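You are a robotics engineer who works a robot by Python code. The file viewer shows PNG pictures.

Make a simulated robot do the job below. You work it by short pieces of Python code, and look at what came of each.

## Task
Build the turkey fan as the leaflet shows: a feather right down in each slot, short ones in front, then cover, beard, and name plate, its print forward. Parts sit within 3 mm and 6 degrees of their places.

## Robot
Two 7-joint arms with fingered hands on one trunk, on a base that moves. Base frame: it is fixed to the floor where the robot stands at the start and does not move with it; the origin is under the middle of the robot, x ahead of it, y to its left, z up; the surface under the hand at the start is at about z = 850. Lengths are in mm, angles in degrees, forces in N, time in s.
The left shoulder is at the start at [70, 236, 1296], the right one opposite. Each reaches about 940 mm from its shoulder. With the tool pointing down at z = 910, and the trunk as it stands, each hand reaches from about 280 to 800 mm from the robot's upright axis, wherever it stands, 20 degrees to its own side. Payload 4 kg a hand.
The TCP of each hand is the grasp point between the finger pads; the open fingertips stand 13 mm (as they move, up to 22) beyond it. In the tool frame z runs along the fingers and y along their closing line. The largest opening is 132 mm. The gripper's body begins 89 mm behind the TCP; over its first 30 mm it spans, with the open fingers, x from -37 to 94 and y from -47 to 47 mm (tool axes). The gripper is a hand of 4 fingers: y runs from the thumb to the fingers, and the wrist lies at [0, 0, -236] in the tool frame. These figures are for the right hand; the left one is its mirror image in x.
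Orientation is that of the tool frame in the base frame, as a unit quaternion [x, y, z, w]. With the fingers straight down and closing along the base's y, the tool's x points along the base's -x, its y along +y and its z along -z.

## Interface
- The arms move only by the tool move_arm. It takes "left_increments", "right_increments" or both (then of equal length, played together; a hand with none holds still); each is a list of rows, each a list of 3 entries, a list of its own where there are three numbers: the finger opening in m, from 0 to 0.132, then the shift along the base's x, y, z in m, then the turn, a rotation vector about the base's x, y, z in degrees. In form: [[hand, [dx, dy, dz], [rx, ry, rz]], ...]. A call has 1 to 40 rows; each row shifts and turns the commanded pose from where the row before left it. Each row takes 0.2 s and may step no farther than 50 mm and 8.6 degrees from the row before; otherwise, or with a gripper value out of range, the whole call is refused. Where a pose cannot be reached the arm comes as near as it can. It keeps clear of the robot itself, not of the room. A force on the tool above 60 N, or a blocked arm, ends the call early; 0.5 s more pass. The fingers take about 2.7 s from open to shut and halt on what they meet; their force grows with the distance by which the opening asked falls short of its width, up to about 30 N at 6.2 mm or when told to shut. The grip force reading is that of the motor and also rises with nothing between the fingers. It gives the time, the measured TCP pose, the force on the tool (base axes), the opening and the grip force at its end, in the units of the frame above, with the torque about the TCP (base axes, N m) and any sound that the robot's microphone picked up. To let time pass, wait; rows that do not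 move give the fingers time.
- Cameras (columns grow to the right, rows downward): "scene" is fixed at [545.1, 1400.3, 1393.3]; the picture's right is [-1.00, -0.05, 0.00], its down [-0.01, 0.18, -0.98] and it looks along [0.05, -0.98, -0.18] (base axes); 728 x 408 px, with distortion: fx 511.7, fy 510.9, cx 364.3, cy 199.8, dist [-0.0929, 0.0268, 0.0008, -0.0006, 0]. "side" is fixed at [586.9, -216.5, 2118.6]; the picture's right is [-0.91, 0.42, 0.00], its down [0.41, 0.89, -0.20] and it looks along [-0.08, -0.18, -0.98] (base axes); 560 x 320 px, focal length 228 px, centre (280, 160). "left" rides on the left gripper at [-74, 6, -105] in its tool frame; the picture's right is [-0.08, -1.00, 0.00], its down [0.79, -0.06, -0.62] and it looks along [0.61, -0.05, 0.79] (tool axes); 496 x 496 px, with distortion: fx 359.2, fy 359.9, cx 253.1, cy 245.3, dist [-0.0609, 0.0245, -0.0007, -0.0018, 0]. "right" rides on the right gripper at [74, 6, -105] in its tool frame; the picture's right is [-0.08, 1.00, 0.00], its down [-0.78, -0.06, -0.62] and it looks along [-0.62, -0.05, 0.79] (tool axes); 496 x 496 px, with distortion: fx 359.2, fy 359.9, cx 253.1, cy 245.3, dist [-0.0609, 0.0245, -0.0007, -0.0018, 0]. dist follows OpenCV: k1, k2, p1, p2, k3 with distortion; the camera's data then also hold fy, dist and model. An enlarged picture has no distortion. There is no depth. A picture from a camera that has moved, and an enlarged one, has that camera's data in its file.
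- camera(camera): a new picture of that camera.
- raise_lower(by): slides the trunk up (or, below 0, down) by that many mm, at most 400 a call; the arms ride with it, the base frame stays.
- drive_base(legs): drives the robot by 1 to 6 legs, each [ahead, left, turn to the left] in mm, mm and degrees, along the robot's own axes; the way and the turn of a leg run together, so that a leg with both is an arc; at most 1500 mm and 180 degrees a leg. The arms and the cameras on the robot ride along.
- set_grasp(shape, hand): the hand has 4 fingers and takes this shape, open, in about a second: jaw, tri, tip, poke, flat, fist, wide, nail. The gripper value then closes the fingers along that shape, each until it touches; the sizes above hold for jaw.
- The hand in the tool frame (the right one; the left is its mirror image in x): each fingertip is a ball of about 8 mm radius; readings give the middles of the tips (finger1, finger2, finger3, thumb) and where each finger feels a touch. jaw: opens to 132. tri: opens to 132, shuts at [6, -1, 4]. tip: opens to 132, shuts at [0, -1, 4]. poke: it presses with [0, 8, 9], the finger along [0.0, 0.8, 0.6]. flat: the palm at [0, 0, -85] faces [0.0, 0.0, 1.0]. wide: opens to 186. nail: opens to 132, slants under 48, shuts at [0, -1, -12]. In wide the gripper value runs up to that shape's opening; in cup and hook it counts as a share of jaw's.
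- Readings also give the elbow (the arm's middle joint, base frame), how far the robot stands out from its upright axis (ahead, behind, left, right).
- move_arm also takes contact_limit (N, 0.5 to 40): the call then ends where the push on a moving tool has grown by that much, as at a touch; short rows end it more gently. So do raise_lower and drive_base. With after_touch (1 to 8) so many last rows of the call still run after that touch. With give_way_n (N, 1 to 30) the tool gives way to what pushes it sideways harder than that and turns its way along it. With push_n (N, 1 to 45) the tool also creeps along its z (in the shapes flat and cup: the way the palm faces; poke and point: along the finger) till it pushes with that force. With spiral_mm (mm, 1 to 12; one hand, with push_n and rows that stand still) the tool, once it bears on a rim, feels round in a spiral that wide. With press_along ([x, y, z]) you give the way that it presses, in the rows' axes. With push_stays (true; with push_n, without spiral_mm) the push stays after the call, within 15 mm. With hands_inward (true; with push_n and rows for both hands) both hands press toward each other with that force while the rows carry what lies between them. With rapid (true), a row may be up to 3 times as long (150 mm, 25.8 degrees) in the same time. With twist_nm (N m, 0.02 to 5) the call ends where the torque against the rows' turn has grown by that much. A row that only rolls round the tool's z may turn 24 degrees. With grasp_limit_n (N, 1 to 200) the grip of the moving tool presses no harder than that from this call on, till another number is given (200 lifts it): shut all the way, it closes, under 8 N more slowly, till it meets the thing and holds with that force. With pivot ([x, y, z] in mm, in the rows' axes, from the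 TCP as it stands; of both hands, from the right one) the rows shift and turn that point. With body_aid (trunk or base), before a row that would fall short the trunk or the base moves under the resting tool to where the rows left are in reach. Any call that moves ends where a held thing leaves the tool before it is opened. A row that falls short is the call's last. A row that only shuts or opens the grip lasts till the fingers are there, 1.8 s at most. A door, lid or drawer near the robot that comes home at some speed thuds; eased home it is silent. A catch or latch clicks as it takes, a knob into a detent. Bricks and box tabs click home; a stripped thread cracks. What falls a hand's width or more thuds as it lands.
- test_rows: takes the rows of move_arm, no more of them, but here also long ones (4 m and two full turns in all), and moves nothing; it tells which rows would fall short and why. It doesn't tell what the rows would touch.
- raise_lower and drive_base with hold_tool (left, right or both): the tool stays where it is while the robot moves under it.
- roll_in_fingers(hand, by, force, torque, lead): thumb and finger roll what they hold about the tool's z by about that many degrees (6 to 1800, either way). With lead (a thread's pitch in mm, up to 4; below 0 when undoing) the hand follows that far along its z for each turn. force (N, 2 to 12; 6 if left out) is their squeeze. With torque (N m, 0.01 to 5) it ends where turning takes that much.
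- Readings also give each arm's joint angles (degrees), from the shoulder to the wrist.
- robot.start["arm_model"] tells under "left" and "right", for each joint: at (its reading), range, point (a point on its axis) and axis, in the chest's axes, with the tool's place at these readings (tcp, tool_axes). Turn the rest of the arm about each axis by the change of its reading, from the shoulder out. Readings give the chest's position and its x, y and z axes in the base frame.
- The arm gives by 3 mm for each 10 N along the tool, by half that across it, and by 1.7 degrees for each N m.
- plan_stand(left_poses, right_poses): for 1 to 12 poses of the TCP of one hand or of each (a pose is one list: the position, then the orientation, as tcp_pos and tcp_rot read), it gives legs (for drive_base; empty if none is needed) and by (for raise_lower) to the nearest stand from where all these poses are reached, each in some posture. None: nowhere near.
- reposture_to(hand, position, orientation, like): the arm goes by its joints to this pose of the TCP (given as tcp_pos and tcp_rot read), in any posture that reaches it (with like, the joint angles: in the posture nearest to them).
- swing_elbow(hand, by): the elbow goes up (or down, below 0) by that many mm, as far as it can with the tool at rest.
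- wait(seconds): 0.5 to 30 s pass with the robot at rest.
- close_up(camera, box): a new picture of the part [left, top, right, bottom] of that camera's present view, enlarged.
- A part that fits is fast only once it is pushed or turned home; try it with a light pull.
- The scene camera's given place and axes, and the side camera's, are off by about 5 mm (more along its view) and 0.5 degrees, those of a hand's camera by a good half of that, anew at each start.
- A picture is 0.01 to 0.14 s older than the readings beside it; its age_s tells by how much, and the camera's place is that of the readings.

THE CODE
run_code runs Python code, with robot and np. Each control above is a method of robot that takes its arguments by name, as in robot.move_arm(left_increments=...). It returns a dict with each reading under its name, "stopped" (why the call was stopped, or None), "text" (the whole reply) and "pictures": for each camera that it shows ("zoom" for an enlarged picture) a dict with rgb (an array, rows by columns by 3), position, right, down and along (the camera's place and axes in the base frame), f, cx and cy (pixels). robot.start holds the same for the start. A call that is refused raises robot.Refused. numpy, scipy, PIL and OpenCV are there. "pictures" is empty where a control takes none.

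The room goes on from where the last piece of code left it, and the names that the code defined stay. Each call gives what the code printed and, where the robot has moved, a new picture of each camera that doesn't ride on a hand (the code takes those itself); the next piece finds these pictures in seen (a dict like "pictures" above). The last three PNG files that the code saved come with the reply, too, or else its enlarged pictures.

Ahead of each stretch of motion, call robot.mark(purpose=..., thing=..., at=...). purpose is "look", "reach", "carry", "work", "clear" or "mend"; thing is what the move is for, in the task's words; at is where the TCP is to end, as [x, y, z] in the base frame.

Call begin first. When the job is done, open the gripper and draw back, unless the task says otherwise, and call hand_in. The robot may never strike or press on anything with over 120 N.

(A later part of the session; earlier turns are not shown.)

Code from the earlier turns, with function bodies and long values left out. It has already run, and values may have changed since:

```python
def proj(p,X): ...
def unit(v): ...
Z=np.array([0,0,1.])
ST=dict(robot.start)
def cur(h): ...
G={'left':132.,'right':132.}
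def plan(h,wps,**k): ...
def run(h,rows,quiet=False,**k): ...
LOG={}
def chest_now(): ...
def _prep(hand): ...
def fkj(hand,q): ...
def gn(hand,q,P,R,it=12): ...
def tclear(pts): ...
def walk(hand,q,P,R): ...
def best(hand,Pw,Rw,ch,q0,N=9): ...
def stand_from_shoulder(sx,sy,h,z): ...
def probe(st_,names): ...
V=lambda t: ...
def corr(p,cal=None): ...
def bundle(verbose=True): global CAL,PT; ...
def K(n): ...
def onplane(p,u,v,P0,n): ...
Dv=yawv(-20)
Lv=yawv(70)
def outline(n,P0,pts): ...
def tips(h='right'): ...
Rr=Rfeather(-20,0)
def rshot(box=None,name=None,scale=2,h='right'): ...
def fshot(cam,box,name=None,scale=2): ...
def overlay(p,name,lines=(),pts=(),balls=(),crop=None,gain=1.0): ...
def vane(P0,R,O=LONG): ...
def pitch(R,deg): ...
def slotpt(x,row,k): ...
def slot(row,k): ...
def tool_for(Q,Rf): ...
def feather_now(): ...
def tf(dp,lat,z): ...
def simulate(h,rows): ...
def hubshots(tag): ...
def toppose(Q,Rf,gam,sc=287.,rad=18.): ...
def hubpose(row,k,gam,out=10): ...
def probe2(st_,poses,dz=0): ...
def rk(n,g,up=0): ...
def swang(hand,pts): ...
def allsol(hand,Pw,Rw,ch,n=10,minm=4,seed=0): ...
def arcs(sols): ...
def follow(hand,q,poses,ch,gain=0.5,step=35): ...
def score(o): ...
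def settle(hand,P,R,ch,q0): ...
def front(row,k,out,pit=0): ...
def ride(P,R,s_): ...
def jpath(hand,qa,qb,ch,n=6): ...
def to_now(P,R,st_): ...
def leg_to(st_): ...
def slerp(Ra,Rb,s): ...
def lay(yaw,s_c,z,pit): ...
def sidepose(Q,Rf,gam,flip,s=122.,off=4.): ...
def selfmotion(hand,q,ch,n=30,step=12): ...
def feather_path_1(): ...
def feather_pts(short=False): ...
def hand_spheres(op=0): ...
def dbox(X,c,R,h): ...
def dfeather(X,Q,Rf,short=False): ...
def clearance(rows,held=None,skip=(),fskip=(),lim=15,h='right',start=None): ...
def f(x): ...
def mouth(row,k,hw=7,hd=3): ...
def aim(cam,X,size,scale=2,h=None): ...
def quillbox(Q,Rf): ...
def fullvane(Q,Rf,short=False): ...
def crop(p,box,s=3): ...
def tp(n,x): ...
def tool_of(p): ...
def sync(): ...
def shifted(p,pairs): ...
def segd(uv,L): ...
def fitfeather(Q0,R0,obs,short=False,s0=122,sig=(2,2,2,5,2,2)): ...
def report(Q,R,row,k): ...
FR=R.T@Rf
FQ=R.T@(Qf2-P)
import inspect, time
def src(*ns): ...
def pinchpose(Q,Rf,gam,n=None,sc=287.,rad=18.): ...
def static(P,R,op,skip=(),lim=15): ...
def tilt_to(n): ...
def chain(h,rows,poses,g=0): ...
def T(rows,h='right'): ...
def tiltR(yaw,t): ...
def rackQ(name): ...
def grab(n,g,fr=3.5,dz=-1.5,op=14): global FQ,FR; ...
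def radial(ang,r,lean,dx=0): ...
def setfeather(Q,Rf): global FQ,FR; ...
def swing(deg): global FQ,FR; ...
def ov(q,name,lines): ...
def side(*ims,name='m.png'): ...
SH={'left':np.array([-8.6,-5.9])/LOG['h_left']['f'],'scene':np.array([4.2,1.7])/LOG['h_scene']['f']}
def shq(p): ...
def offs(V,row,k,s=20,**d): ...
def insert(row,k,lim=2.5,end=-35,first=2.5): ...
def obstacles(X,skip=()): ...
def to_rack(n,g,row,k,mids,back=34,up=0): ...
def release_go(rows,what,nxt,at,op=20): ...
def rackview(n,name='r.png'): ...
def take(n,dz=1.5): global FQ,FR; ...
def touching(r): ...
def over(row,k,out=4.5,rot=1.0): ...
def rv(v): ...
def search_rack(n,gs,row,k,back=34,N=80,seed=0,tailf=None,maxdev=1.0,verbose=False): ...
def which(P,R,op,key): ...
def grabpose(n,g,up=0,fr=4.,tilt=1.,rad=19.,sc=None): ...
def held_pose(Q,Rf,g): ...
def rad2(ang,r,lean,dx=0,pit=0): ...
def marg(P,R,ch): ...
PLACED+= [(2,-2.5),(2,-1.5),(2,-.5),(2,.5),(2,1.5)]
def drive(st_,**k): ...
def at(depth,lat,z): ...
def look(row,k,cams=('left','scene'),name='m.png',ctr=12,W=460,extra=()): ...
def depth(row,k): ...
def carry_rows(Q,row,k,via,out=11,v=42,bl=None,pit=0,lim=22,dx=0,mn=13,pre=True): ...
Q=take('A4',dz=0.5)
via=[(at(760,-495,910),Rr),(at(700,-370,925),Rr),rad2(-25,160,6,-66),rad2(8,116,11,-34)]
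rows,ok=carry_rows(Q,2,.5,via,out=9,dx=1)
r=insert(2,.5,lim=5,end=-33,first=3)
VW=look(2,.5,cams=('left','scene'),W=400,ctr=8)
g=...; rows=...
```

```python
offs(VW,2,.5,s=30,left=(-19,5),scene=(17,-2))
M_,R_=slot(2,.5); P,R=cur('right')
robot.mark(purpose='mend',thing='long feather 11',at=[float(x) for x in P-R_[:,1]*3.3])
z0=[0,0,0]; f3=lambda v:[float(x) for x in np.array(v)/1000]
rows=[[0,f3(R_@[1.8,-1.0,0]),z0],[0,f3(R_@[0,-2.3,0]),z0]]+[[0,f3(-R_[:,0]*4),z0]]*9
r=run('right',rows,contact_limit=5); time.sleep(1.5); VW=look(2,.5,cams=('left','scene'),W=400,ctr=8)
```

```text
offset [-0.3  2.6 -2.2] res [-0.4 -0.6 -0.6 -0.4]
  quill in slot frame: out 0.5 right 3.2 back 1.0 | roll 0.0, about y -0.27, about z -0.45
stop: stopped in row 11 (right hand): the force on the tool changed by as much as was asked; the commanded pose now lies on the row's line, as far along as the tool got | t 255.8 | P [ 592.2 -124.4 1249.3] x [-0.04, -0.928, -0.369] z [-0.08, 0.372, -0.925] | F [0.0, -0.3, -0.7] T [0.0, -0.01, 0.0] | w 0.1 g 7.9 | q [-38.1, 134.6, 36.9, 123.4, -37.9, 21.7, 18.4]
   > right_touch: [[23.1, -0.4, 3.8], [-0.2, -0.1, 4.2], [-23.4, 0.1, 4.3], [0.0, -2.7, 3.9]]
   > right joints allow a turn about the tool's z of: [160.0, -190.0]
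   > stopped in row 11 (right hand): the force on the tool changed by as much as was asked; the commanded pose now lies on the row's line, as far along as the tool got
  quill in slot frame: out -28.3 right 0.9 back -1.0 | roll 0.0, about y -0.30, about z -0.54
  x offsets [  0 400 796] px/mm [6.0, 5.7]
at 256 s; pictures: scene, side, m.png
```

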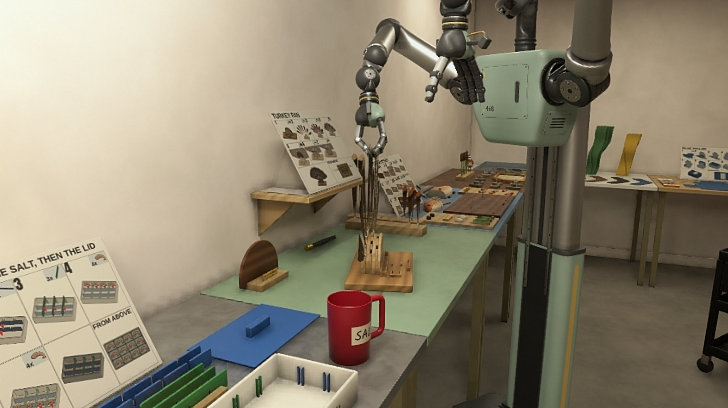

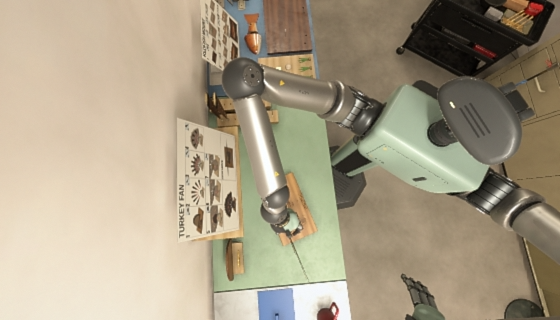

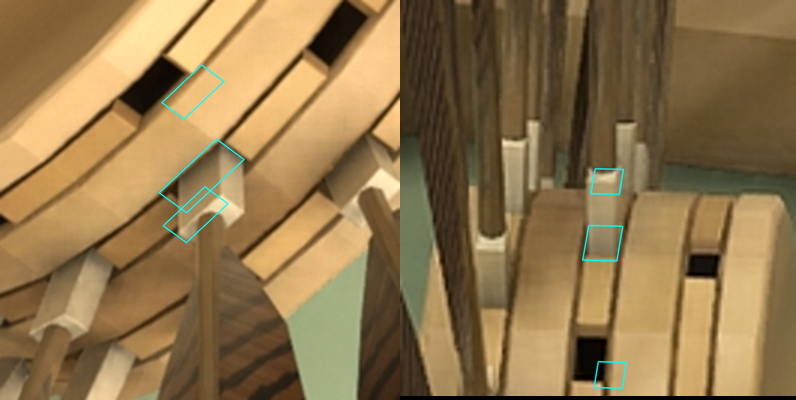

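```python
SH['left']=SH['left']+np.array([6.5,0.5])/VW['left']['f']
PLACED.append((2,.5))
def tail_for(n,g,row,k):
    Pg,Rg=grabpose(n,g,up=-1.5,fr=3); a=k*22; out=[(Pg,Rg),(Pg+Z*42,Rg),held_pose(at(760,-495,910),Rr,g),held_pose(at(700,-370,925),Rr,g)]
    return out+[held_pose(*rad2(a-36,150,a*.7,-66),g),held_pose(*front(row,k,14),g),held_pose(*front(row,k,-28),g)]
g,rows=search_rack('A5',[37,33],2,1.5,N=30,back=42,verbose=True)
if rows is not None:
    release_go(rows,'long feather 11','long feather 12',grabpose('A5',g)[0]); time.sleep(1.5); rackview('A5'); print(cur('right')[0]-grabpose('A5',g,up=34)[0])
    LOG['B2']=rshot(); LOG['B2z']=rshot([130,0,330,200],None,2)
```

```text
37 [ 0. -0. -0.] [-0.  0.  0.] 26 rows: every row is in reach
  clash {('hand', (2, 0.5)): (6.7, 2), ('hand', (1, 0)): (2.7, 4), ('hand', (2, -0.5)): (-6.1, 5), ('hand', (1, -1)): (10.6, 6), ('hand', 'A5'): (9.9, 19)}
33 [0. 0. 0.] [ 0. -0.  0.] 26 rows: right SHORT: row 25, 26 (row 25: joint 1, 2, 5 at its end ; short by 121.0 mm and 9.0 degrees; alt po
37 [ 4. -0.  4.] [ 0. -0. -0.] 26 rows: every row is in reach
  clash {('hand', (2, 0.5)): (6.7, 2), ('hand', (1, 0)): (4.1, 3), ('hand', (2, -0.5)): (-4.3, 5), ('hand', 'A5'): (9.9, 19)}
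33 [-7.  0.  1.] [ 1. -0.  1.] 26 rows: right SHORT: row 25, 26 (row 25: joint 1, 2, 5 at its end ; short by 121.0 mm and 9.0 degrees; alt po
37 [7. 0. 4.] [-1. -1.  1.] 26 rows: every row is in reach
  clash {('hand', (2, 0.5)): (6.7, 2), ('hand', (1, 0)): (3.9, 3), ('hand', (2, -0.5)): (-6.1, 5), ('hand', (1, -1)): (10.5, 6), ('hand', 'A5'): (9.9, 19)}
33 [-7. -0.  8.] [ 4. -0.  0.] 26 rows: right SHORT: row 25, 26 (row 25: joint 2, 5 at its end ; short by 124.0 mm and 9.0 degrees; alt postu
37 [ 5. -0. -3.] [ 5. -1.  1.] 26 rows: right SHORT: row 9, 10, 11, 12, 13, 14, 15, 16, 17, 18, 19, 20, 21, 22, 23, 24, 25, 26 (row 9: joint 
33 [18.  0. -8.] [ 5. -2. -1.] 26 rows: right SHORT: row 9, 10, 11, 12, 13, 14, 15, 16, 17, 18, 19, 20, 21, 22, 23, 24, 25, 26 (row 9: joint 
37 [ -4.   0. -11.] [-8. -1. -4.] 26 rows: every row is in reach
  clash {('hand', (2, 0.5)): (6.7, 2), ('hand', (1, 0)): (1.4, 4), ('hand', (2, -0.5)): (-5.9, 5), ('hand', (1, -1)): (9.8, 6), ('hand', 'A5'): (9.9, 19)}
33 [ 6. -0.  7.] [-5.  3. -2.] 26 rows: right SHORT: row 25, 26 (row 25: joint 1, 2, 5 at its end ; short by 121.0 mm and 9.0 degrees; alt po
37 [12.  0. -3.] [10. -0. -1.] 26 rows: right SHORT: row 9, 10, 11, 12, 13, 14, 15, 16, 17, 18, 19, 20, 21, 22, 23, 24, 25, 26 (row 9: joint 
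33 [45.  0. -2.] [ 6. -0.  0.] 26 rows: right SHORT: row 25, 26 (row 25: joint 1, 2, 5 at its end ; short by 121.0 mm and 9.0 degrees; alt po
37 [-9.  0. 13.] [11. -4.  4.] 26 rows: right SHORT: row 9, 10, 11, 12, 13, 14, 15, 16, 17, 18, 19, 20, 21, 22, 23, 24, 25, 26 (row 9: joint 
33 [51. -0. 22.] [13.  4. -6.] 26 rows: right SHORT: row 25, 26 (row 25: joint 1, 2, 5 at its end ; short by 121.0 mm and 9.0 degrees; alt po
37 [49.  0. -1.] [-8.  3.  9.] 26 rows: every row is in reach
  clash {('hand', (2, 0.5)): (6.6, 2), ('hand', (1, 0)): (6.2, 4), ('hand', (2, -0.5)): (3.3, 4), ('hand', 'A5'): (9.9, 19)}
33 [ 5. -0. 30.] [-14.   3.   2.] 26 rows: right SHORT: row 25, 26 (row 25: joint 1, 2, 5 at its end ; short by 122.0 mm and 9.0 degrees; alt po
37 [32. -0. 21.] [  0.   5. -10.] 26 rows: every row is in reach
  clash {('hand', (2, 0.5)): (6.7, 2), ('hand', (1, 0)): (5.3, 3), ('hand', (2, -0.5)): (-1.4, 5), ('hand', 'A5'): (9.9, 19)}
33 [-62.  -0.  -6.] [16.  1. -6.] 26 rows: right SHORT: row 10, 11, 12, 13, 14, 15, 16, 17, 18, 19, 20, 21, 22, 23, 24, 25, 26 (row 10: joint 1,
37 [ 63.  -0. -34.] [-8.  1.  1.] 26 rows: every row is in reach
  clash {('hand', (2, 0.5)): (6.6, 2), ('hand', (1, 0)): (1.2, 5), ('hand', (2, -0.5)): (-4.3, 5), ('hand', (1, -1)): (2.7, 6), ('hand', 'leaflet'): (6.4, 13), ('hand', 'A5'): (9.9, 19)}
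33 [10. -0. -8.] [13.  2. 12.] 26 rows: right SHORT: row 25, 26 (row 25: joint 1, 2, 5 at its end ; short by 122.0 mm and 9.0 degrees; alt po
37 [ 9.  0. 35.] [-16.  -1.  12.] 26 rows: every row is in reach
  clash {('hand', (2, 0.5)): (6.7, 2), ('hand', (1, 0)): (6.9, 3), ('hand', (2, -0.5)): (10.7, 5), ('hand', 'A5'): (9.9, 19)}
33 [58. -0. 33.] [-22.  -2. -13.] 26 rows: right SHORT: row 25, 26 (row 25: joint 1, 2, 5 at its end ; short by 121.0 mm and 9.0 degrees; alt po
37 [-45.   0.  49.] [-18.   6. -15.] 26 rows: every row is in reach
  clash {('hand', (2, 0.5)): (6.8, 2), ('hand', (1, 0)): (3.4, 3), ('hand', 'A5'): (9.9, 19)}
33 [-14.  -0.  52.] [13. -3. -8.] 26 rows: right SHORT: row 8, 9, 10, 11, 12, 13, 14, 15, 16, 17, 18, 19, 20, 21, 22, 23, 24, 25, 26 (row 8: joi
37 [ 82.   0. -19.] [ 26.  -4. -11.] 26 rows: right SHORT: row 13, 14, 15, 16, 17, 18, 19, 20, 21, 22, 23, 24, 25, 26 (row 13: joint 1, 5 at its en
33 [67.  0. 55.] [22.  5. 13.] 26 rows: right SHORT: row 8, 9, 10, 11, 12, 13, 14, 15, 16, 17, 18, 19, 20, 21, 22, 23, 24, 25, 26 (row 8: joi
37 [-84.   0.  28.] [-19.  -2.  16.] 26 rows: every row is in reach
  clash {('hand', (2, 0.5)): (6.8, 2), ('hand', (1, 0)): (-0.2, 4), ('hand', (2, -0.5)): (10.5, 5), ('hand', 'A5'): (9.9, 19)}
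33 [18. -0.  3.] [ 1. -9. 19.] 26 rows: right SHORT: row 25, 26 (row 25: joint 1, 2, 5 at its end ; short by 121.0 mm and 9.0 degrees; alt po
37 [-124.    0.   67.] [  6.  -4. -13.] 27 rows: right SHORT: row 7, 8, 9, 10 (row 7: joint 4 at its end ; short by 32.0 mm and 3.0 degrees; alt postu
33 [-77.   0.  14.] [ 28. -10.  -0.] 26 rows: right SHORT: row 11, 12, 13, 14, 15, 16, 17, 18, 19, 20, 21, 22, 23, 24, 25, 26 (row 11: joint 1, 5 a
none
at 256 s; pictures: scene, side
```

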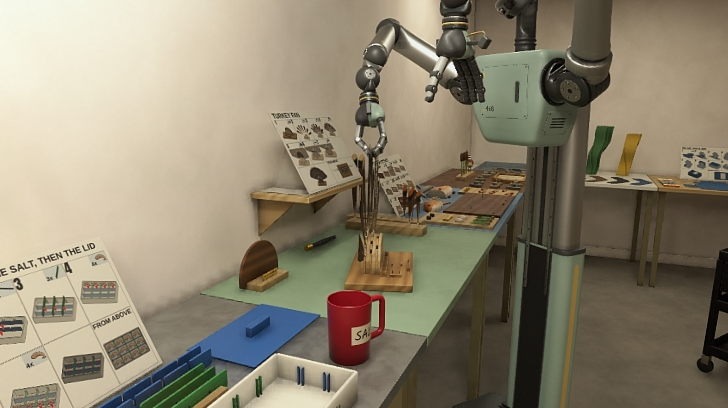

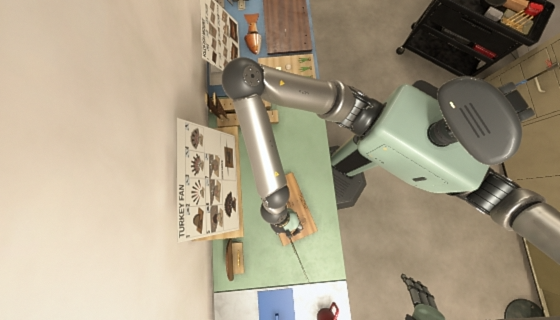

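```python
def search_rack(n,gs,row,k,back=34,N=80,seed=0,tailf=None,maxdev=1.0,verbose=False,up=12,rb=(0,0,0)):
    P0,R0=sync(); rng=np.random.default_rng(seed); G['right']=20; C=[]
    for i in range(N):
        g=gs[i%len(gs)]; sc=maxdev*(i//len(gs))/(N//len(gs)); C.append((g,rng.uniform(-1,1,3)*[90,0,50]*sc*1.5,rng.uniform(-1,1,3)*[22,8,15]*sc*1.5+rb,rng.uniform(.35,.65)))
    def mk(g,dp,dr,f):
        Pg,Rg=grabpose(n,g,fr=3.2); A=P0-R0[:,2]*back; B=Pg+Z*70+Lv*35*np.sign((P0-Pg)@Lv)-Dv*10
        wps=[(A,R0,20,24),(A+(B-A)*f+dp+Z*up,rv(dr)@slerp(R0,Rg,f),18),(B,Rg,14),(Pg+Z*34,Rg,14)]
        return plan('right',wps,v=45,w=8,blend=[17,150,50])
    for g,dp,dr,f in C:
        rows=mk(g,dp,dr,f); c=clearance(rows,lim=14)
        if any(v[0]<(4 if key[1] in(n,PLACED[-1]) else 7 if v[1]<4 else 12) for key,v in c.items()):
            if verbose: print('  clash',c)
            continue
        tl=(tailf or tail_for)(n,g,row,k); t=T(chain('right',rows,tl))
        if verbose: print(g,dp.round(0),dr.round(0),t[:110])
        if 'every' not in t: continue
        if all('every' in T(chain('right',mk(g,dp+s*np.array([8,0,5]),dr+s*np.array([2,-1,1]),f),tl)) for s in(1,-1)):
            print('found',g,dp.round(0),dr.round(0),round(f,2),t,c,static(*grabpose(n,g,up=-1.5,fr=3),14)); return g,rows
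    G['right']=0; print('none'); return None,None
def tail_for(n,g,row,k):
    Pg,Rg=grabpose(n,g,up=-1.5,fr=3); a=k*22; out=[(Pg,Rg),(Pg+Z*42,Rg),held_pose(at(760,-495,910),Rr,g),held_pose(at(690,-370,925),Rr,g)]
    return out+[held_pose(*rad2(-30,140,0,-75),g),held_pose(*rad2(a-10,118,a*.9,-45),g),held_pose(*front(row,k,12),g),held_pose(*front(row,k,-28),g)]
g,rows=search_rack('A5',[38],2,1.5,N=30,back=66,up=28,rb=(-6,0,0),verbose=True)
```

```text
38 [ 0. -0. -0.] [-6.  0.  0.] 28 rows: every row is in reach
found 38 [ 0. -0. -0.] [-6.  0.  0.] 0.53 28 rows: every row is in reach {('hand', (1, 0)): (12.4, 2), ('hand', (2, 0.5)): (6.8, 2), ('hand', 'A5'): (9.7, 20)} {'A5': 2.2, 'A6': 1.5}
at 256 s; pictures: scene, side
```

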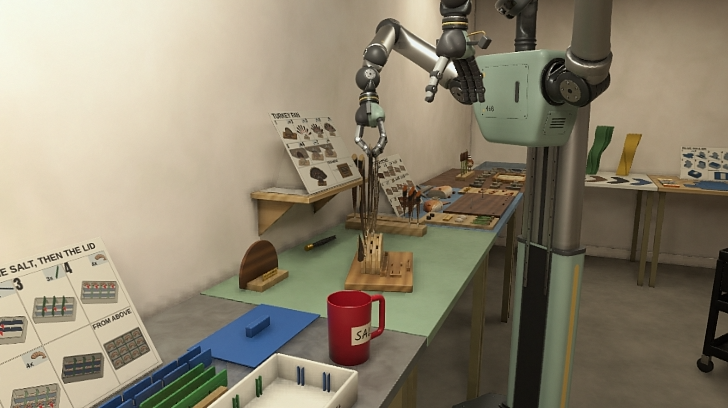

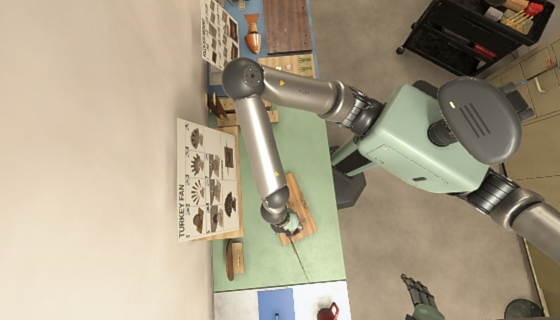

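```python
release_go(rows,'long feather 11','long feather 12',grabpose('A5',g)[0]); time.sleep(1.5); rackview('A5'); print(cur('right')[0]-grabpose('A5',g,up=34)[0])
LOG['B2']=rshot(); LOG['B2z']=rshot([130,0,330,200],None,2)
```

```text
stop: None | t 262.3 | P [ 647.6 -787.  1198.9] x [-0.275, -0.74, -0.613] z [0.185, 0.585, -0.789] | F [-1.0, 0.1, -0.6] T [-0.01, -0.01, -0.02] | w 14.7 g 0.0 | q [38.2, 113.1, -85.4, 58.4, -44.4, 75.1, -69.6]
   > right joints allow a turn about the tool's z of: [280.0, -210.0]
[ 0.32 -0.51  0.96]
at 262 s; pictures: scene, side, r.png
```

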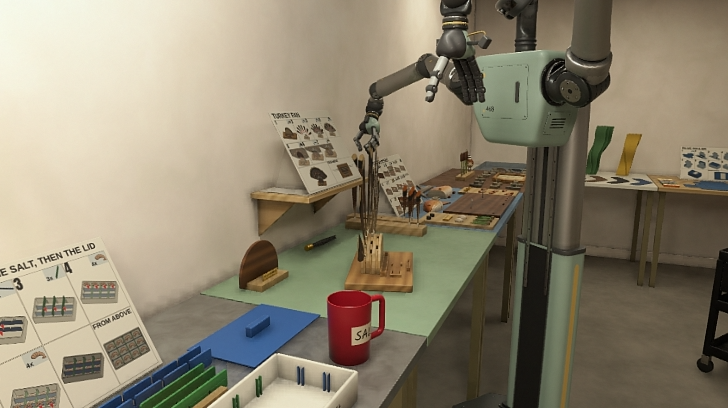

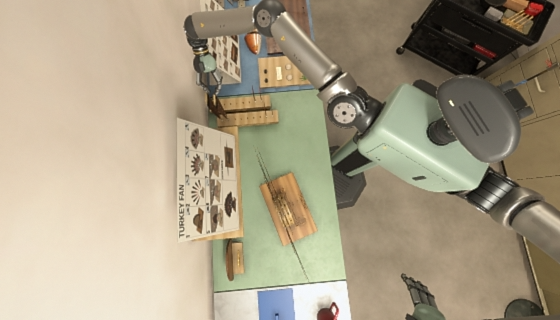

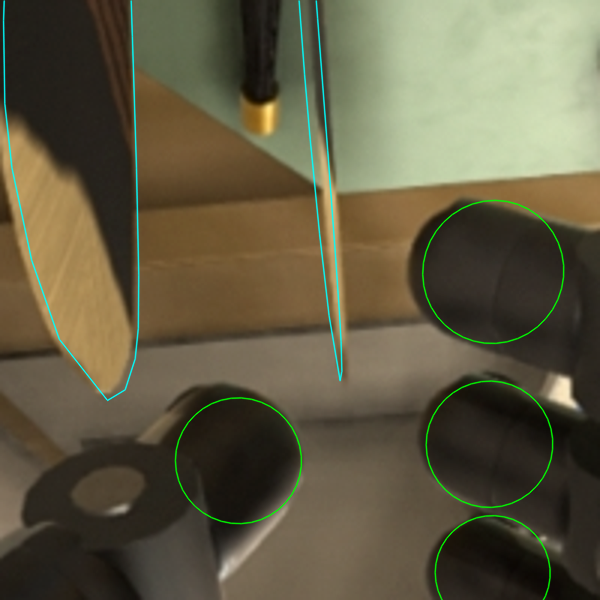

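```python
r=grab('A5',g,fr=4); Q=take('A5',dz=1.5)
cands=[]
for lean,ang,dx in [(6,-30,-70),(0,-30,-75),(-6,-30,-75),(12,-25,-70),(0,-15,-75),(-6,-15,-80)]:
    via=[(at(760,-495,910),Rr),(at(695,-370,925),Rr),rad2(ang,140,lean,dx),rad2(26,116,31,-38)]
    rows,ok=carry_rows(Q,2,1.5,via,out=9,dx=2); cands.append((rows,ok)); print(lean,ang,dx,ok)
```

```text
{('hand', 'A5'): (1.2, 2), ('hand', 'A6'): (2.2, 4)}
stop: None | t 265.3 | P [ 647.6 -786.4 1162.8] x [-0.267, -0.738, -0.62] z [0.188, 0.591, -0.784] | F [-0.6, 0.3, 0.4] T [0.0, 0.04, 0.0] | w 0.0 g 8.4 | q [44.6, 109.9, -92.2, 56.8, -42.5, 73.5, -70.3]
   > right_touch: [[21.7, 0.6, 6.6], [-0.2, 0.4, 4.6], [-23.1, 0.9, 4.5], [-0.8, -1.1, 3.6]]
   > right joints allow a turn about the tool's z of: [280.0, -200.0]
{('hand', 'A6'): (17.5, 1), ('feather', 'rackA'): (-2.1, 1), ('feather', 'hub'): (8.0, 26), ('hand', (2, 0.5)): (21.6, 21), ('feather', (1, 2)): (14.5, 26), ('feather', (1, 1)): (14.5, 26), ('hand', (1, 1)): (21.8, 26)} 29 rows: every row is in reach
6 -30 -70 True
{('hand', 'A6'): (17.5, 1), ('feather', 'rackA'): (-2.0, 1), ('feather', 'hub'): (8.0, 26), ('hand', (2, 0.5)): (20.4, 21), ('feather', (1, 2)): (14.5, 26), ('feather', (1, 1)): (14.5, 26), ('hand', (1, 1)): (21.8, 26)} 29 rows: every row is in reach
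0 -30 -75 True
{('hand', 'A6'): (17.5, 1), ('feather', 'rackA'): (-2.1, 1), ('feather', 'hub'): (8.0, 26), ('hand', (2, 0.5)): (17.6, 21), ('feather', (1, 2)): (14.5, 26), ('feather', (1, 1)): (14.5, 26), ('hand', (1, 1)): (21.8, 26)} 29 rows: every row is in reach
-6 -30 -75 True
{('hand', 'A6'): (17.5, 1), ('feather', 'rackA'): (-2.0, 1), ('feather', 'hub'): (8.0, 26), ('feather', (1, 2)): (14.5, 26), ('feather', (1, 1)): (14.5, 26), ('hand', (1, 1)): (21.8, 26)} 29 rows: every row is in reach
12 -25 -70 True
{('hand', 'A6'): (17.6, 1), ('feather', 'rackA'): (-1.8, 1), ('feather', 'hub'): (8.0, 26), ('feather', (1, 2)): (14.5, 26), ('feather', (1, 1)): (14.5, 26), ('hand', (1, 1)): (21.8, 26)} 29 rows: every row is in reach
0 -15 -75 True
{('hand', 'A6'): (17.6, 1), ('feather', 'rackA'): (-1.9, 1), ('feather', 'hub'): (8.0, 26), ('feather', (1, 2)): (14.5, 26), ('feather', (1, 1)): (14.5, 26), ('hand', (1, 1)): (21.8, 26)} 29 rows: every row is in reach
-6 -15 -80 True
at 265 s; pictures: scene, side
```

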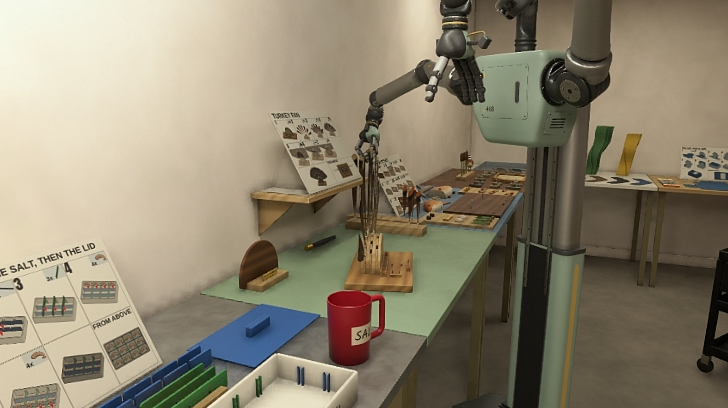

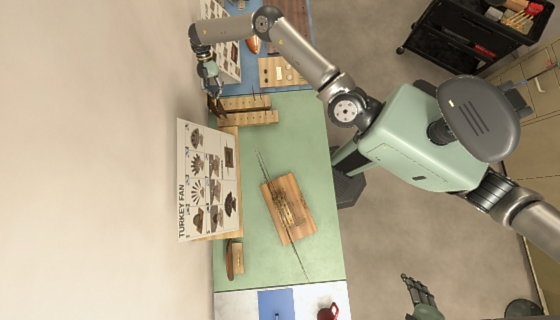

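```python
via=[(at(760,-495,910),Rr),(at(695,-370,925),Rr),rad2(-22,135,6,-72),rad2(26,116,31,-38)]
rows,ok=carry_rows(Q,2,1.5,via,out=9,dx=2)
if ok:
    robot.mark(purpose='carry',thing='long feather 12',at=[float(x) for x in tool_for(*front(2,1.5,-25))[0]])
    run('right',rows); time.sleep(2); VW=look(2,1.5,cams=('left','scene','side'),W=440,ctr=16)
```

```text
{('hand', 'A6'): (17.5, 1), ('feather', 'rackA'): (-2.0, 1), ('feather', 'hub'): (8.0, 26), ('feather', (1, 2)): (14.5, 26), ('feather', (1, 1)): (14.5, 26), ('hand', (1, 1)): (21.8, 26)} 29 rows: every row is in reach
stop: None | t 272.1 | P [ 601.5   20.  1231.6] x [-0.056, -0.994, -0.095] z [-0.1, 0.1, -0.99] | F [0.3, -0.6, -0.8] T [0.03, -0.02, 0.01] | w 0.0 g 8.1 | q [113.3, 17.7, -111.2, 86.4, -70.3, 27.5, 14.0]
   > right_touch: [[20.7, 2.5, 7.4], [0.3, 1.7, 4.0], [-23.1, -0.1, 2.8], [-0.2, -1.0, 3.9]]
   > right joints allow a turn about the tool's z of: [160.0, -200.0]
  quill in slot frame: out 7.0 right -1.6 back 4.8 | roll -0.3, about y 0.23, about z 0.21
  x offsets [   0  440  878 1318] px/mm [6.0, 5.8, 5.8]
at 272 s; pictures: scene, side, m.png
```

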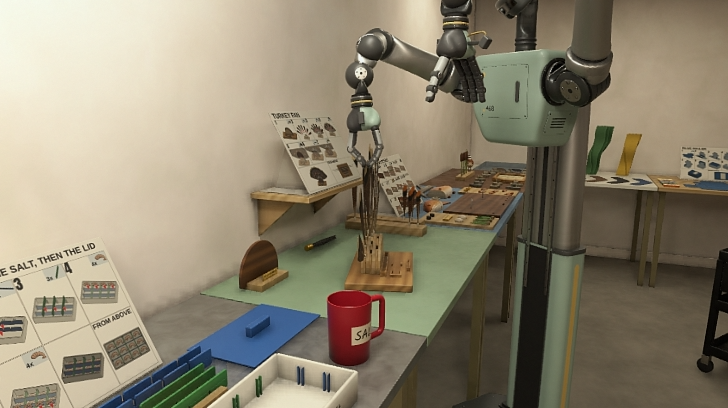

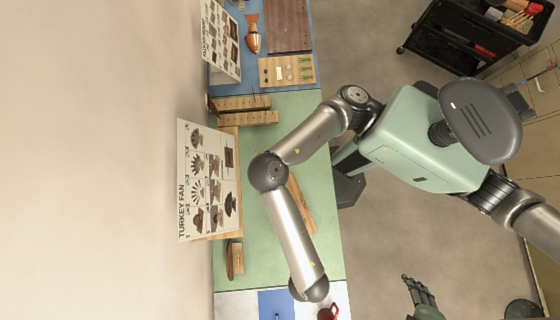

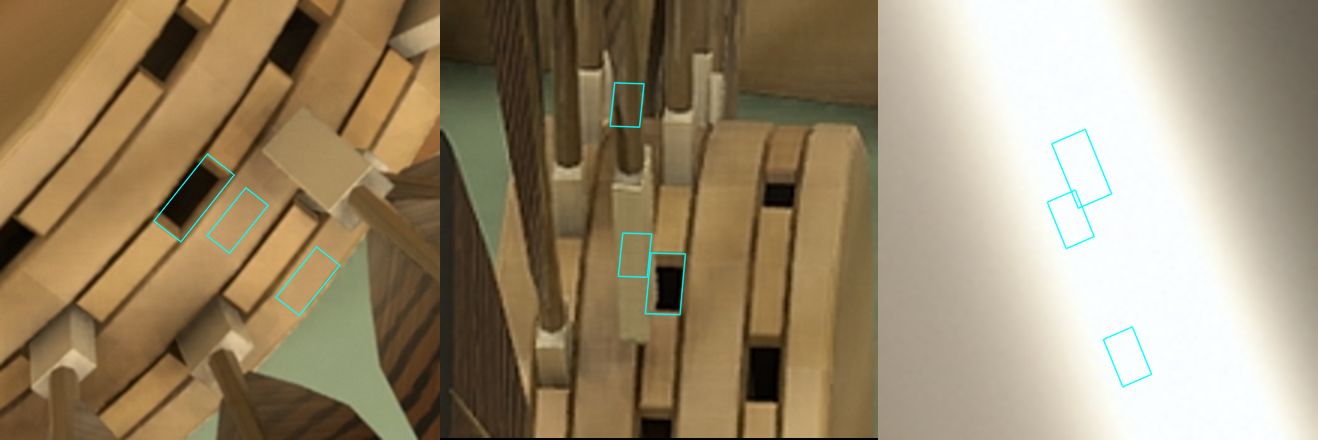

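```python
FQs,FRs=FQ.copy(),FR.copy()
offs(VW,2,1.5,s=40,left=(54,-83),scene=(3,58)); print(FR[:,2].round(3)); print(tips())
Q,Rf=feather_now(); P,R=cur('right')
p=aim('left',P,100,scale=1); a=ov(shq(p),None,[fullvane(Q,Rf)])
q=rshot([150,100,370,320],None,1); b=ov(corr(q),None,[fullvane(Q,Rf)]); side(a,np.clip(b*1.6,0,255).astype(np.uint8),name='m2.png')
VW=look(2,1.5,cams=('left','scene'),W=440,ctr=16)
```

```text
offset [  1.6 -15.1  -2. ] res [0.1 0.3 0.3 0.2]
  quill in slot frame: out 8.6 right -16.7 back 2.9 | roll -0.3, about y -0.15, about z 3.12
[-0.01 -0.99 -0.1 ]
[[ 22.7   7.1   4.9]
 [  0.1   6.1   4.8]
 [-23.1   6.6   3. ]
 [  0.6  -7.6   2.6]]
  quill in slot frame: out 8.6 right -16.7 back 2.9 | roll -0.3, about y -0.15, about z 3.12
  x offsets [  0 440 878] px/mm [6.0, 5.8]
at 272 s; pictures: m2.png, m.png
```

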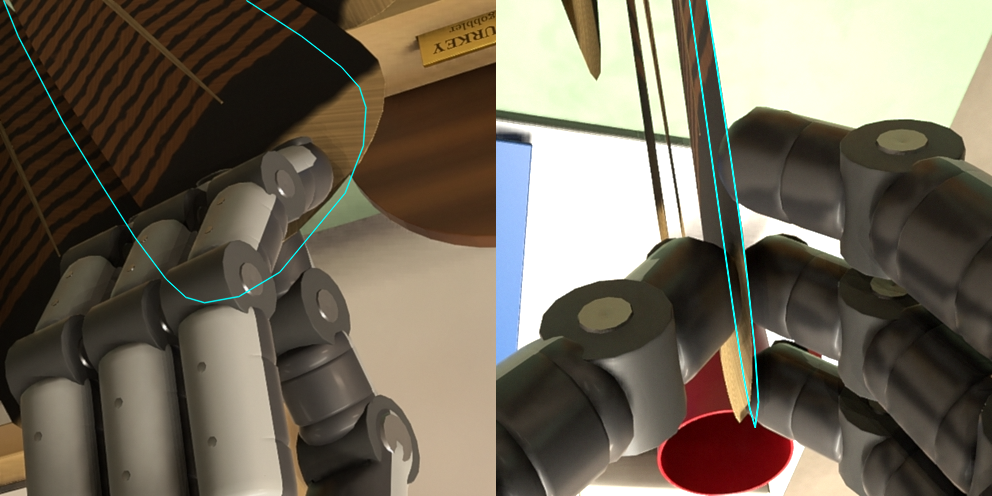

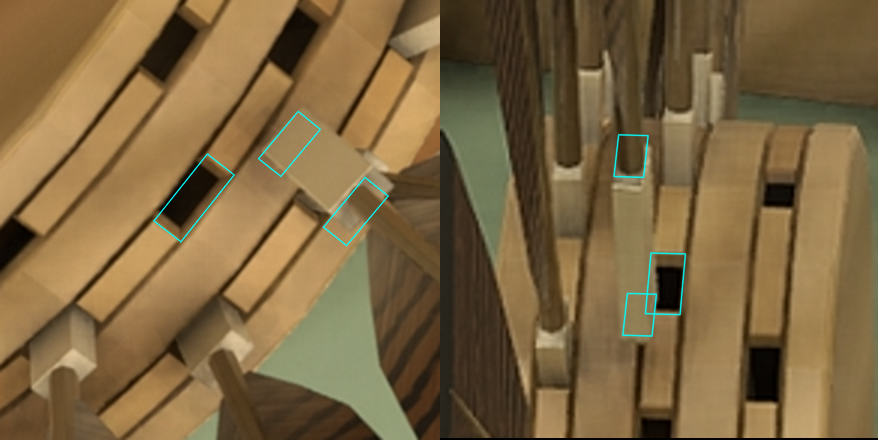

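```python
offs(VW,2,1.5,s=2,left=(3,-5),scene=(-3,6))
Q,Rf=feather_now(); M_,R_=slot(2,1.5)
rows=plan('right',[(*tool_for(M_+R_[:,0]*6,R_),0,6)],v=6,w=1.2,acc=4); print(T(chain('right',rows,[tool_for(*front(2,1.5,-28))])),clearance(rows,held=(FQ,FR,False),lim=12))
run('right',rows,grasp_limit_n=12); time.sleep(2); VW=look(2,1.5,cams=('left','scene'),W=480,ctr=14)
```

```text
offset [-0.7 -0.9  0.3] res [0.1 0.1 0.2 0.1]
  quill in slot frame: out 8.0 right -17.6 back 3.2 | roll -0.3, about y -0.09, about z 3.28
5 rows: every row is in reach {('feather', 'hub'): (5.0, 4)}
stop: None | t 273.2 | P [ 599.2   20.2 1233.1] x [-0.057, -0.998, -0.031] z [-0.106, 0.037, -0.994] | F [0.6, -0.3, 0.7] T [-0.02, 0.0, 0.0] | w 0.0 g 12.0 | q [114.9, 13.8, -114.4, 83.4, -71.2, 31.5, 13.6]
   > right_touch: [[19.2, 1.6, 8.2], [-0.3, 0.8, 5.4], [-23.4, -0.7, 4.6], [0.0, -0.4, 4.5]]
   > right joints allow a turn about the tool's z of: [160.0, -200.0]
  quill in slot frame: out 7.0 right 2.2 back -1.3 | roll -0.2, about y -0.19, about z -0.36
  x offsets [  0 480 960] px/mm [6.0, 5.8]
at 273 s; pictures: scene, side, m.png
```

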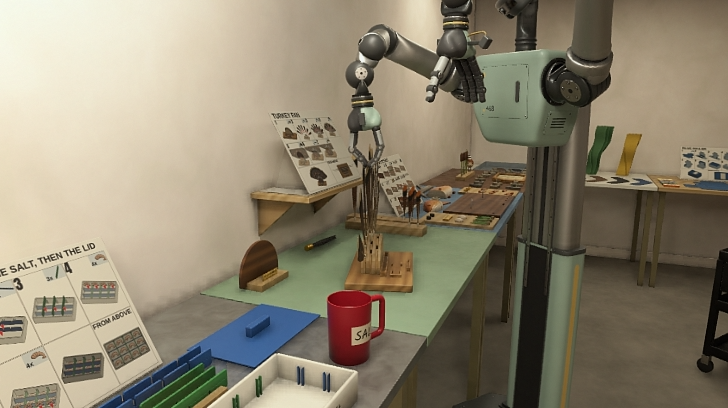

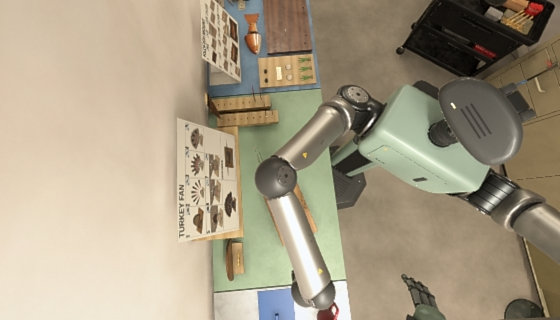

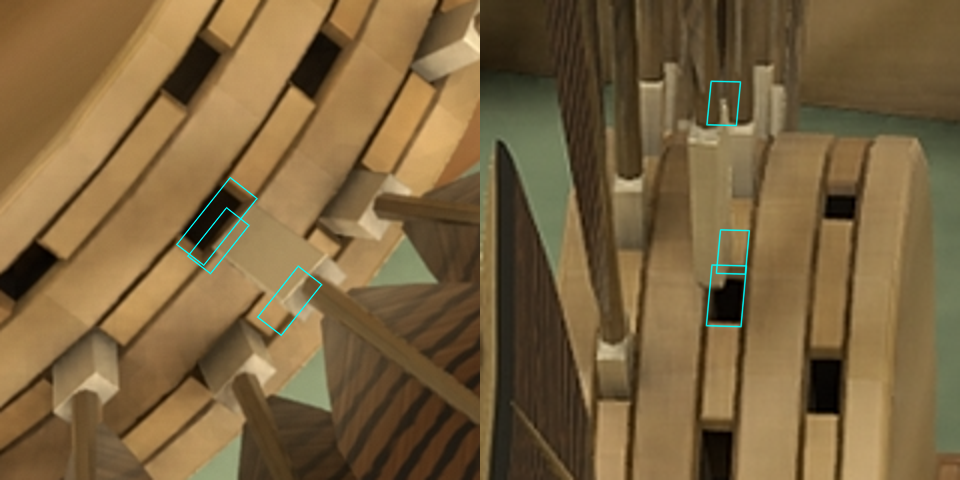

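```python
offs(VW,2,1.5,s=2,left=(25,-9),scene=(-21,14))
over(2,1.5,3); time.sleep(2); VW=look(2,1.5,cams=('left','scene'),W=480,ctr=14); print(ST['right_touch'])
```

```text
offset [-0.2 -3.5  3. ] res [0.3 0.4 0.4 0.2]
  quill in slot frame: out 6.8 right -1.3 back 1.7 | roll -0.2, about y 0.39, about z 0.31
  quill in slot frame: out 1.4 right -0.0 back 0.2 | roll 0.1, about y -0.21, about z 0.16
  x offsets [  0 480 960] px/mm [6.0, 5.8]
[[18.7, 2.0, 8.5], [0.3, 1.4, 5.0], [-23.6, 0.0, 4.1], [-0.5, -0.9, 3.0]]
at 274 s; pictures: scene, side, m.png
```

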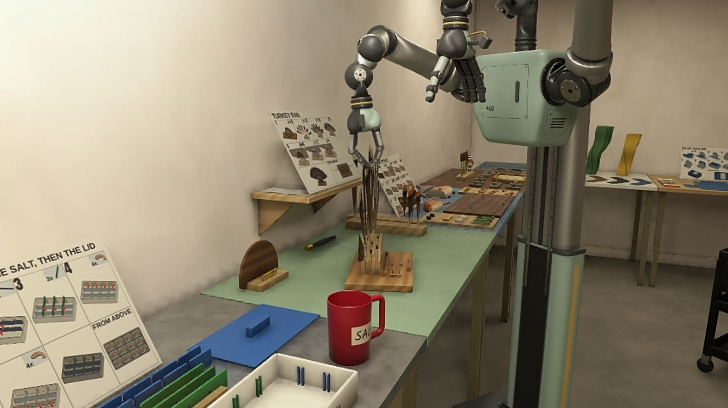

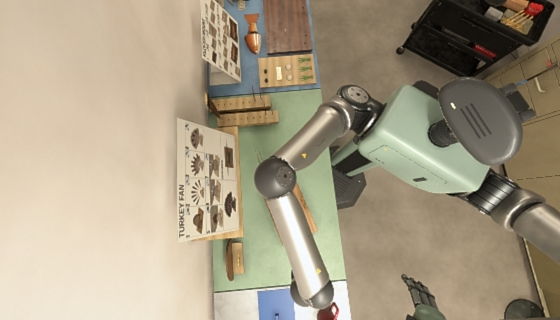

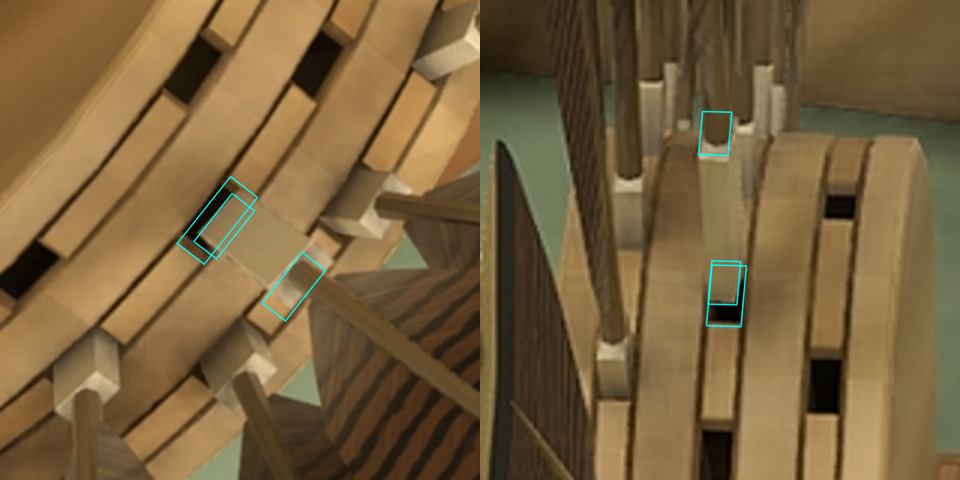

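```python
offs(VW,2,1.5,s=2,left=(4,-2),scene=(0,-2))
r=insert(2,1.5,lim=5,end=-34,first=2); time.sleep(1.5); VW=look(2,1.5,cams=('left','scene'),W=400,ctr=8)
```

```text
offset [ 1.2 -0.6 -0.1] res [-0.   0.   0.   0.1]
  quill in slot frame: out 2.5 right -0.7 back 0.1 | roll 0.1, about y -0.23, about z 0.28
stop: stopped in row 5 (right hand): the force on the tool changed by as much as was asked; the commanded pose now lies on the row's line, as far along as the tool got | t 275.5 | P [ 598.    13.7 1223.1] x [-0.051, -0.998, -0.031] z [-0.115, 0.037, -0.993] | F [0.0, 0.3, -0.7] T [-0.01, -0.01, 0.02] | w 0.0 g 11.8 | q [113.9, 15.0, -114.4, 84.6, -70.7, 30.6, 13.5]
   > right_touch: [[18.8, 2.0, 7.8], [-0.1, 1.1, 5.9], [-22.8, 1.1, 3.9], [-0.4, -1.4, 4.6]]
   > right joints allow a turn about the tool's z of: [160.0, -200.0]
   > stopped in row 5 (right hand): the force on the tool changed by as much as was asked; the commanded pose now lies on the row's line, as far along as the tool got
  quill in slot frame: out -5.1 right -1.5 back -0.3 | roll 0.3, about y -0.10, about z 0.44
  quill in slot frame: out -5.1 right -1.5 back -0.3 | roll 0.3, about y -0.10, about z 0.44
  x offsets [  0 400 796] px/mm [6.0, 5.8]
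at 276 s; pictures: scene, side, m.png
```

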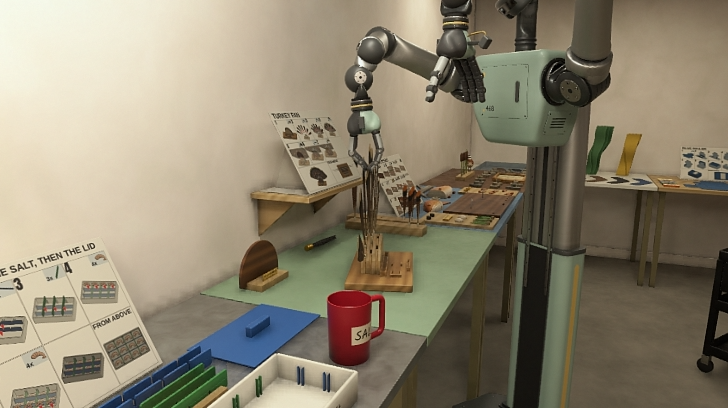

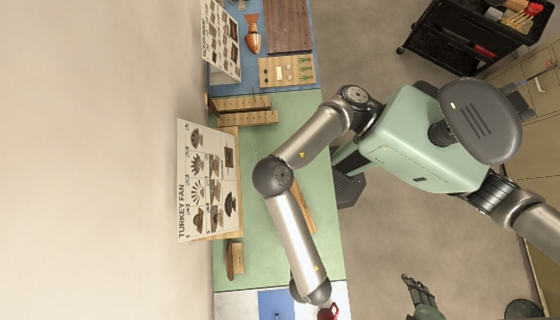

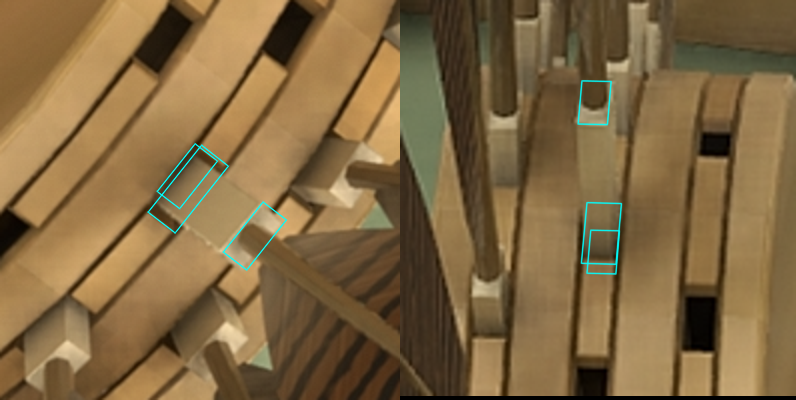

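```python
VW=look(2,1.5,cams=('left','scene'),W=400,ctr=8,name='x.png'); Q,Rf=feather_now(); M_,R_=slot(2,1.5); P,R=cur('right')
ims=[]
for cam,hw,s in (('left',75,4),('scene',45,7)):
    X=M_+R_[:,0]*14; p=aim(cam,X,83 if cam=='left' else 121,scale=1); u,v=proj(shq(p),X)[0].astype(int); ims.append(np.clip(crop(p,(u-hw,v-hw,u+hw,v+hw),s)['rgb']*1.25,0,255).astype(np.uint8))
side(*ims,name='m2.png')
p=aim('left',M_+R_[:,0]*160,230,scale=2); ov(shq(p),'m3.png',[fullvane(Q,Rf),np.array([M_,M_+R_[:,0]*260])])
```

```text
quill in slot frame: out -5.1 right -1.5 back -0.3 | roll 0.3, about y -0.10, about z 0.44
  x offsets [  0 400 796] px/mm [6.0, 5.8]
at 276 s; pictures: x.png, m2.png, m3.png
```

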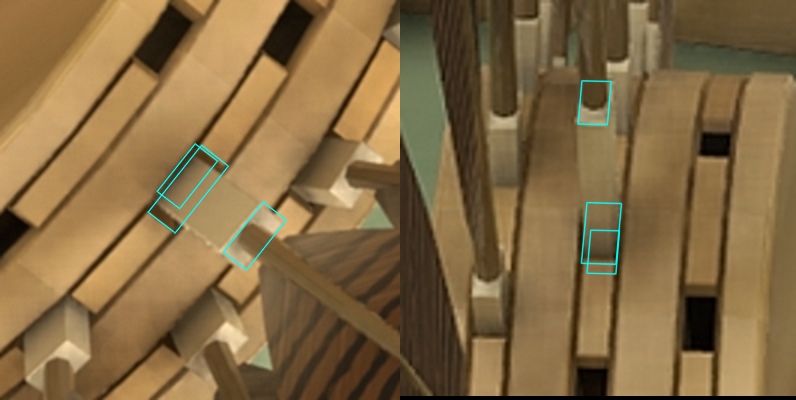

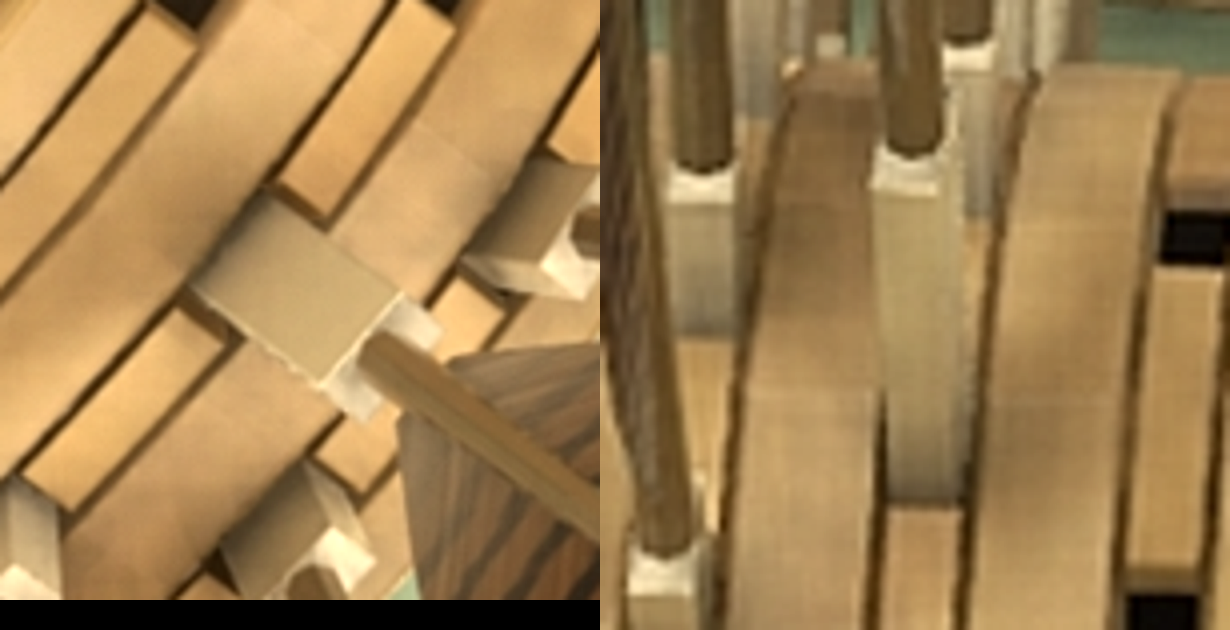

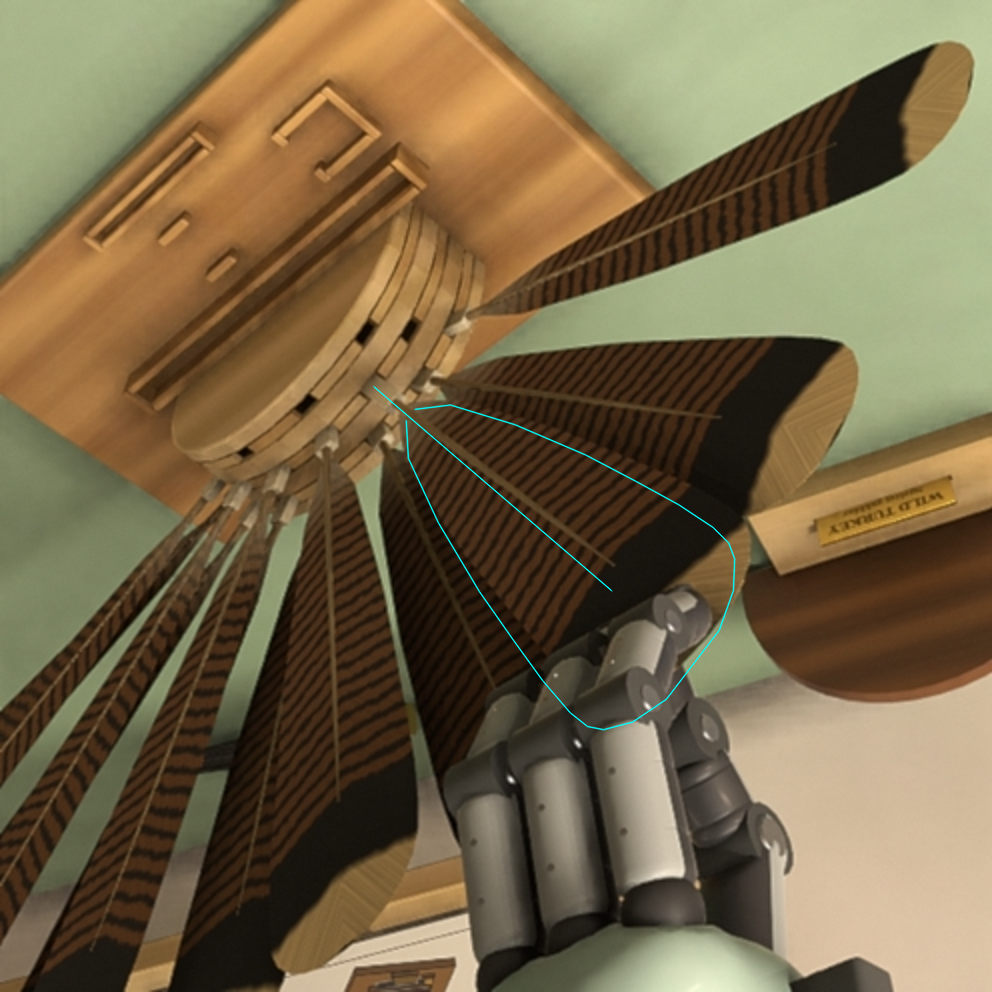

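```python
robot.mark(purpose='work',thing='straighten feather 12 and press it down',at=[float(x) for x in P+R_@[-21,6,0]])
tw=[float(x) for x in R_[:,2]*0.6]
rows=[[0,f3(R_@[0.3,3,0]),tw],[0,f3(R_@[-0.3,3,0]),tw]]+[[0,f3(-R_[:,0]*3.8),z0]]*7
r=run('right',rows,contact_limit=7); time.sleep(1.5); VW=look(2,1.5,cams=('left','scene'),W=400,ctr=8)
```

```text
stop: stopped in row 9 (right hand): the force on the tool changed by as much as was asked; the commanded pose now lies on the row's line, as far along as the tool got | t 278.3 | P [ 599.5   -6.2 1207.9] x [-0.055, -0.997, -0.05] z [-0.117, 0.057, -0.992] | F [0.0, 1.0, 2.0] T [-0.01, -0.01, 0.02] | w 0.0 g 12.1 | q [112.7, 19.3, -113.9, 89.6, -69.2, 27.2, 14.5]
   > right_touch: [[18.8, 2.1, 7.6], [0.2, 1.0, 4.4], [-22.7, 0.8, 3.7], [-0.2, -1.1, 4.5]]
   > right joints allow a turn about the tool's z of: [160.0, -200.0]
   > stopped in row 9 (right hand): the force on the tool changed by as much as was asked; the commanded pose now lies on the row's line, as far along as the tool got
  quill in slot frame: out -27.4 right 1.2 back -1.3 | roll 0.3, about y -0.23, about z 1.45
  x offsets [  0 400 796] px/mm [6.0, 5.8]
at 278 s; pictures: scene, side, m.png
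```

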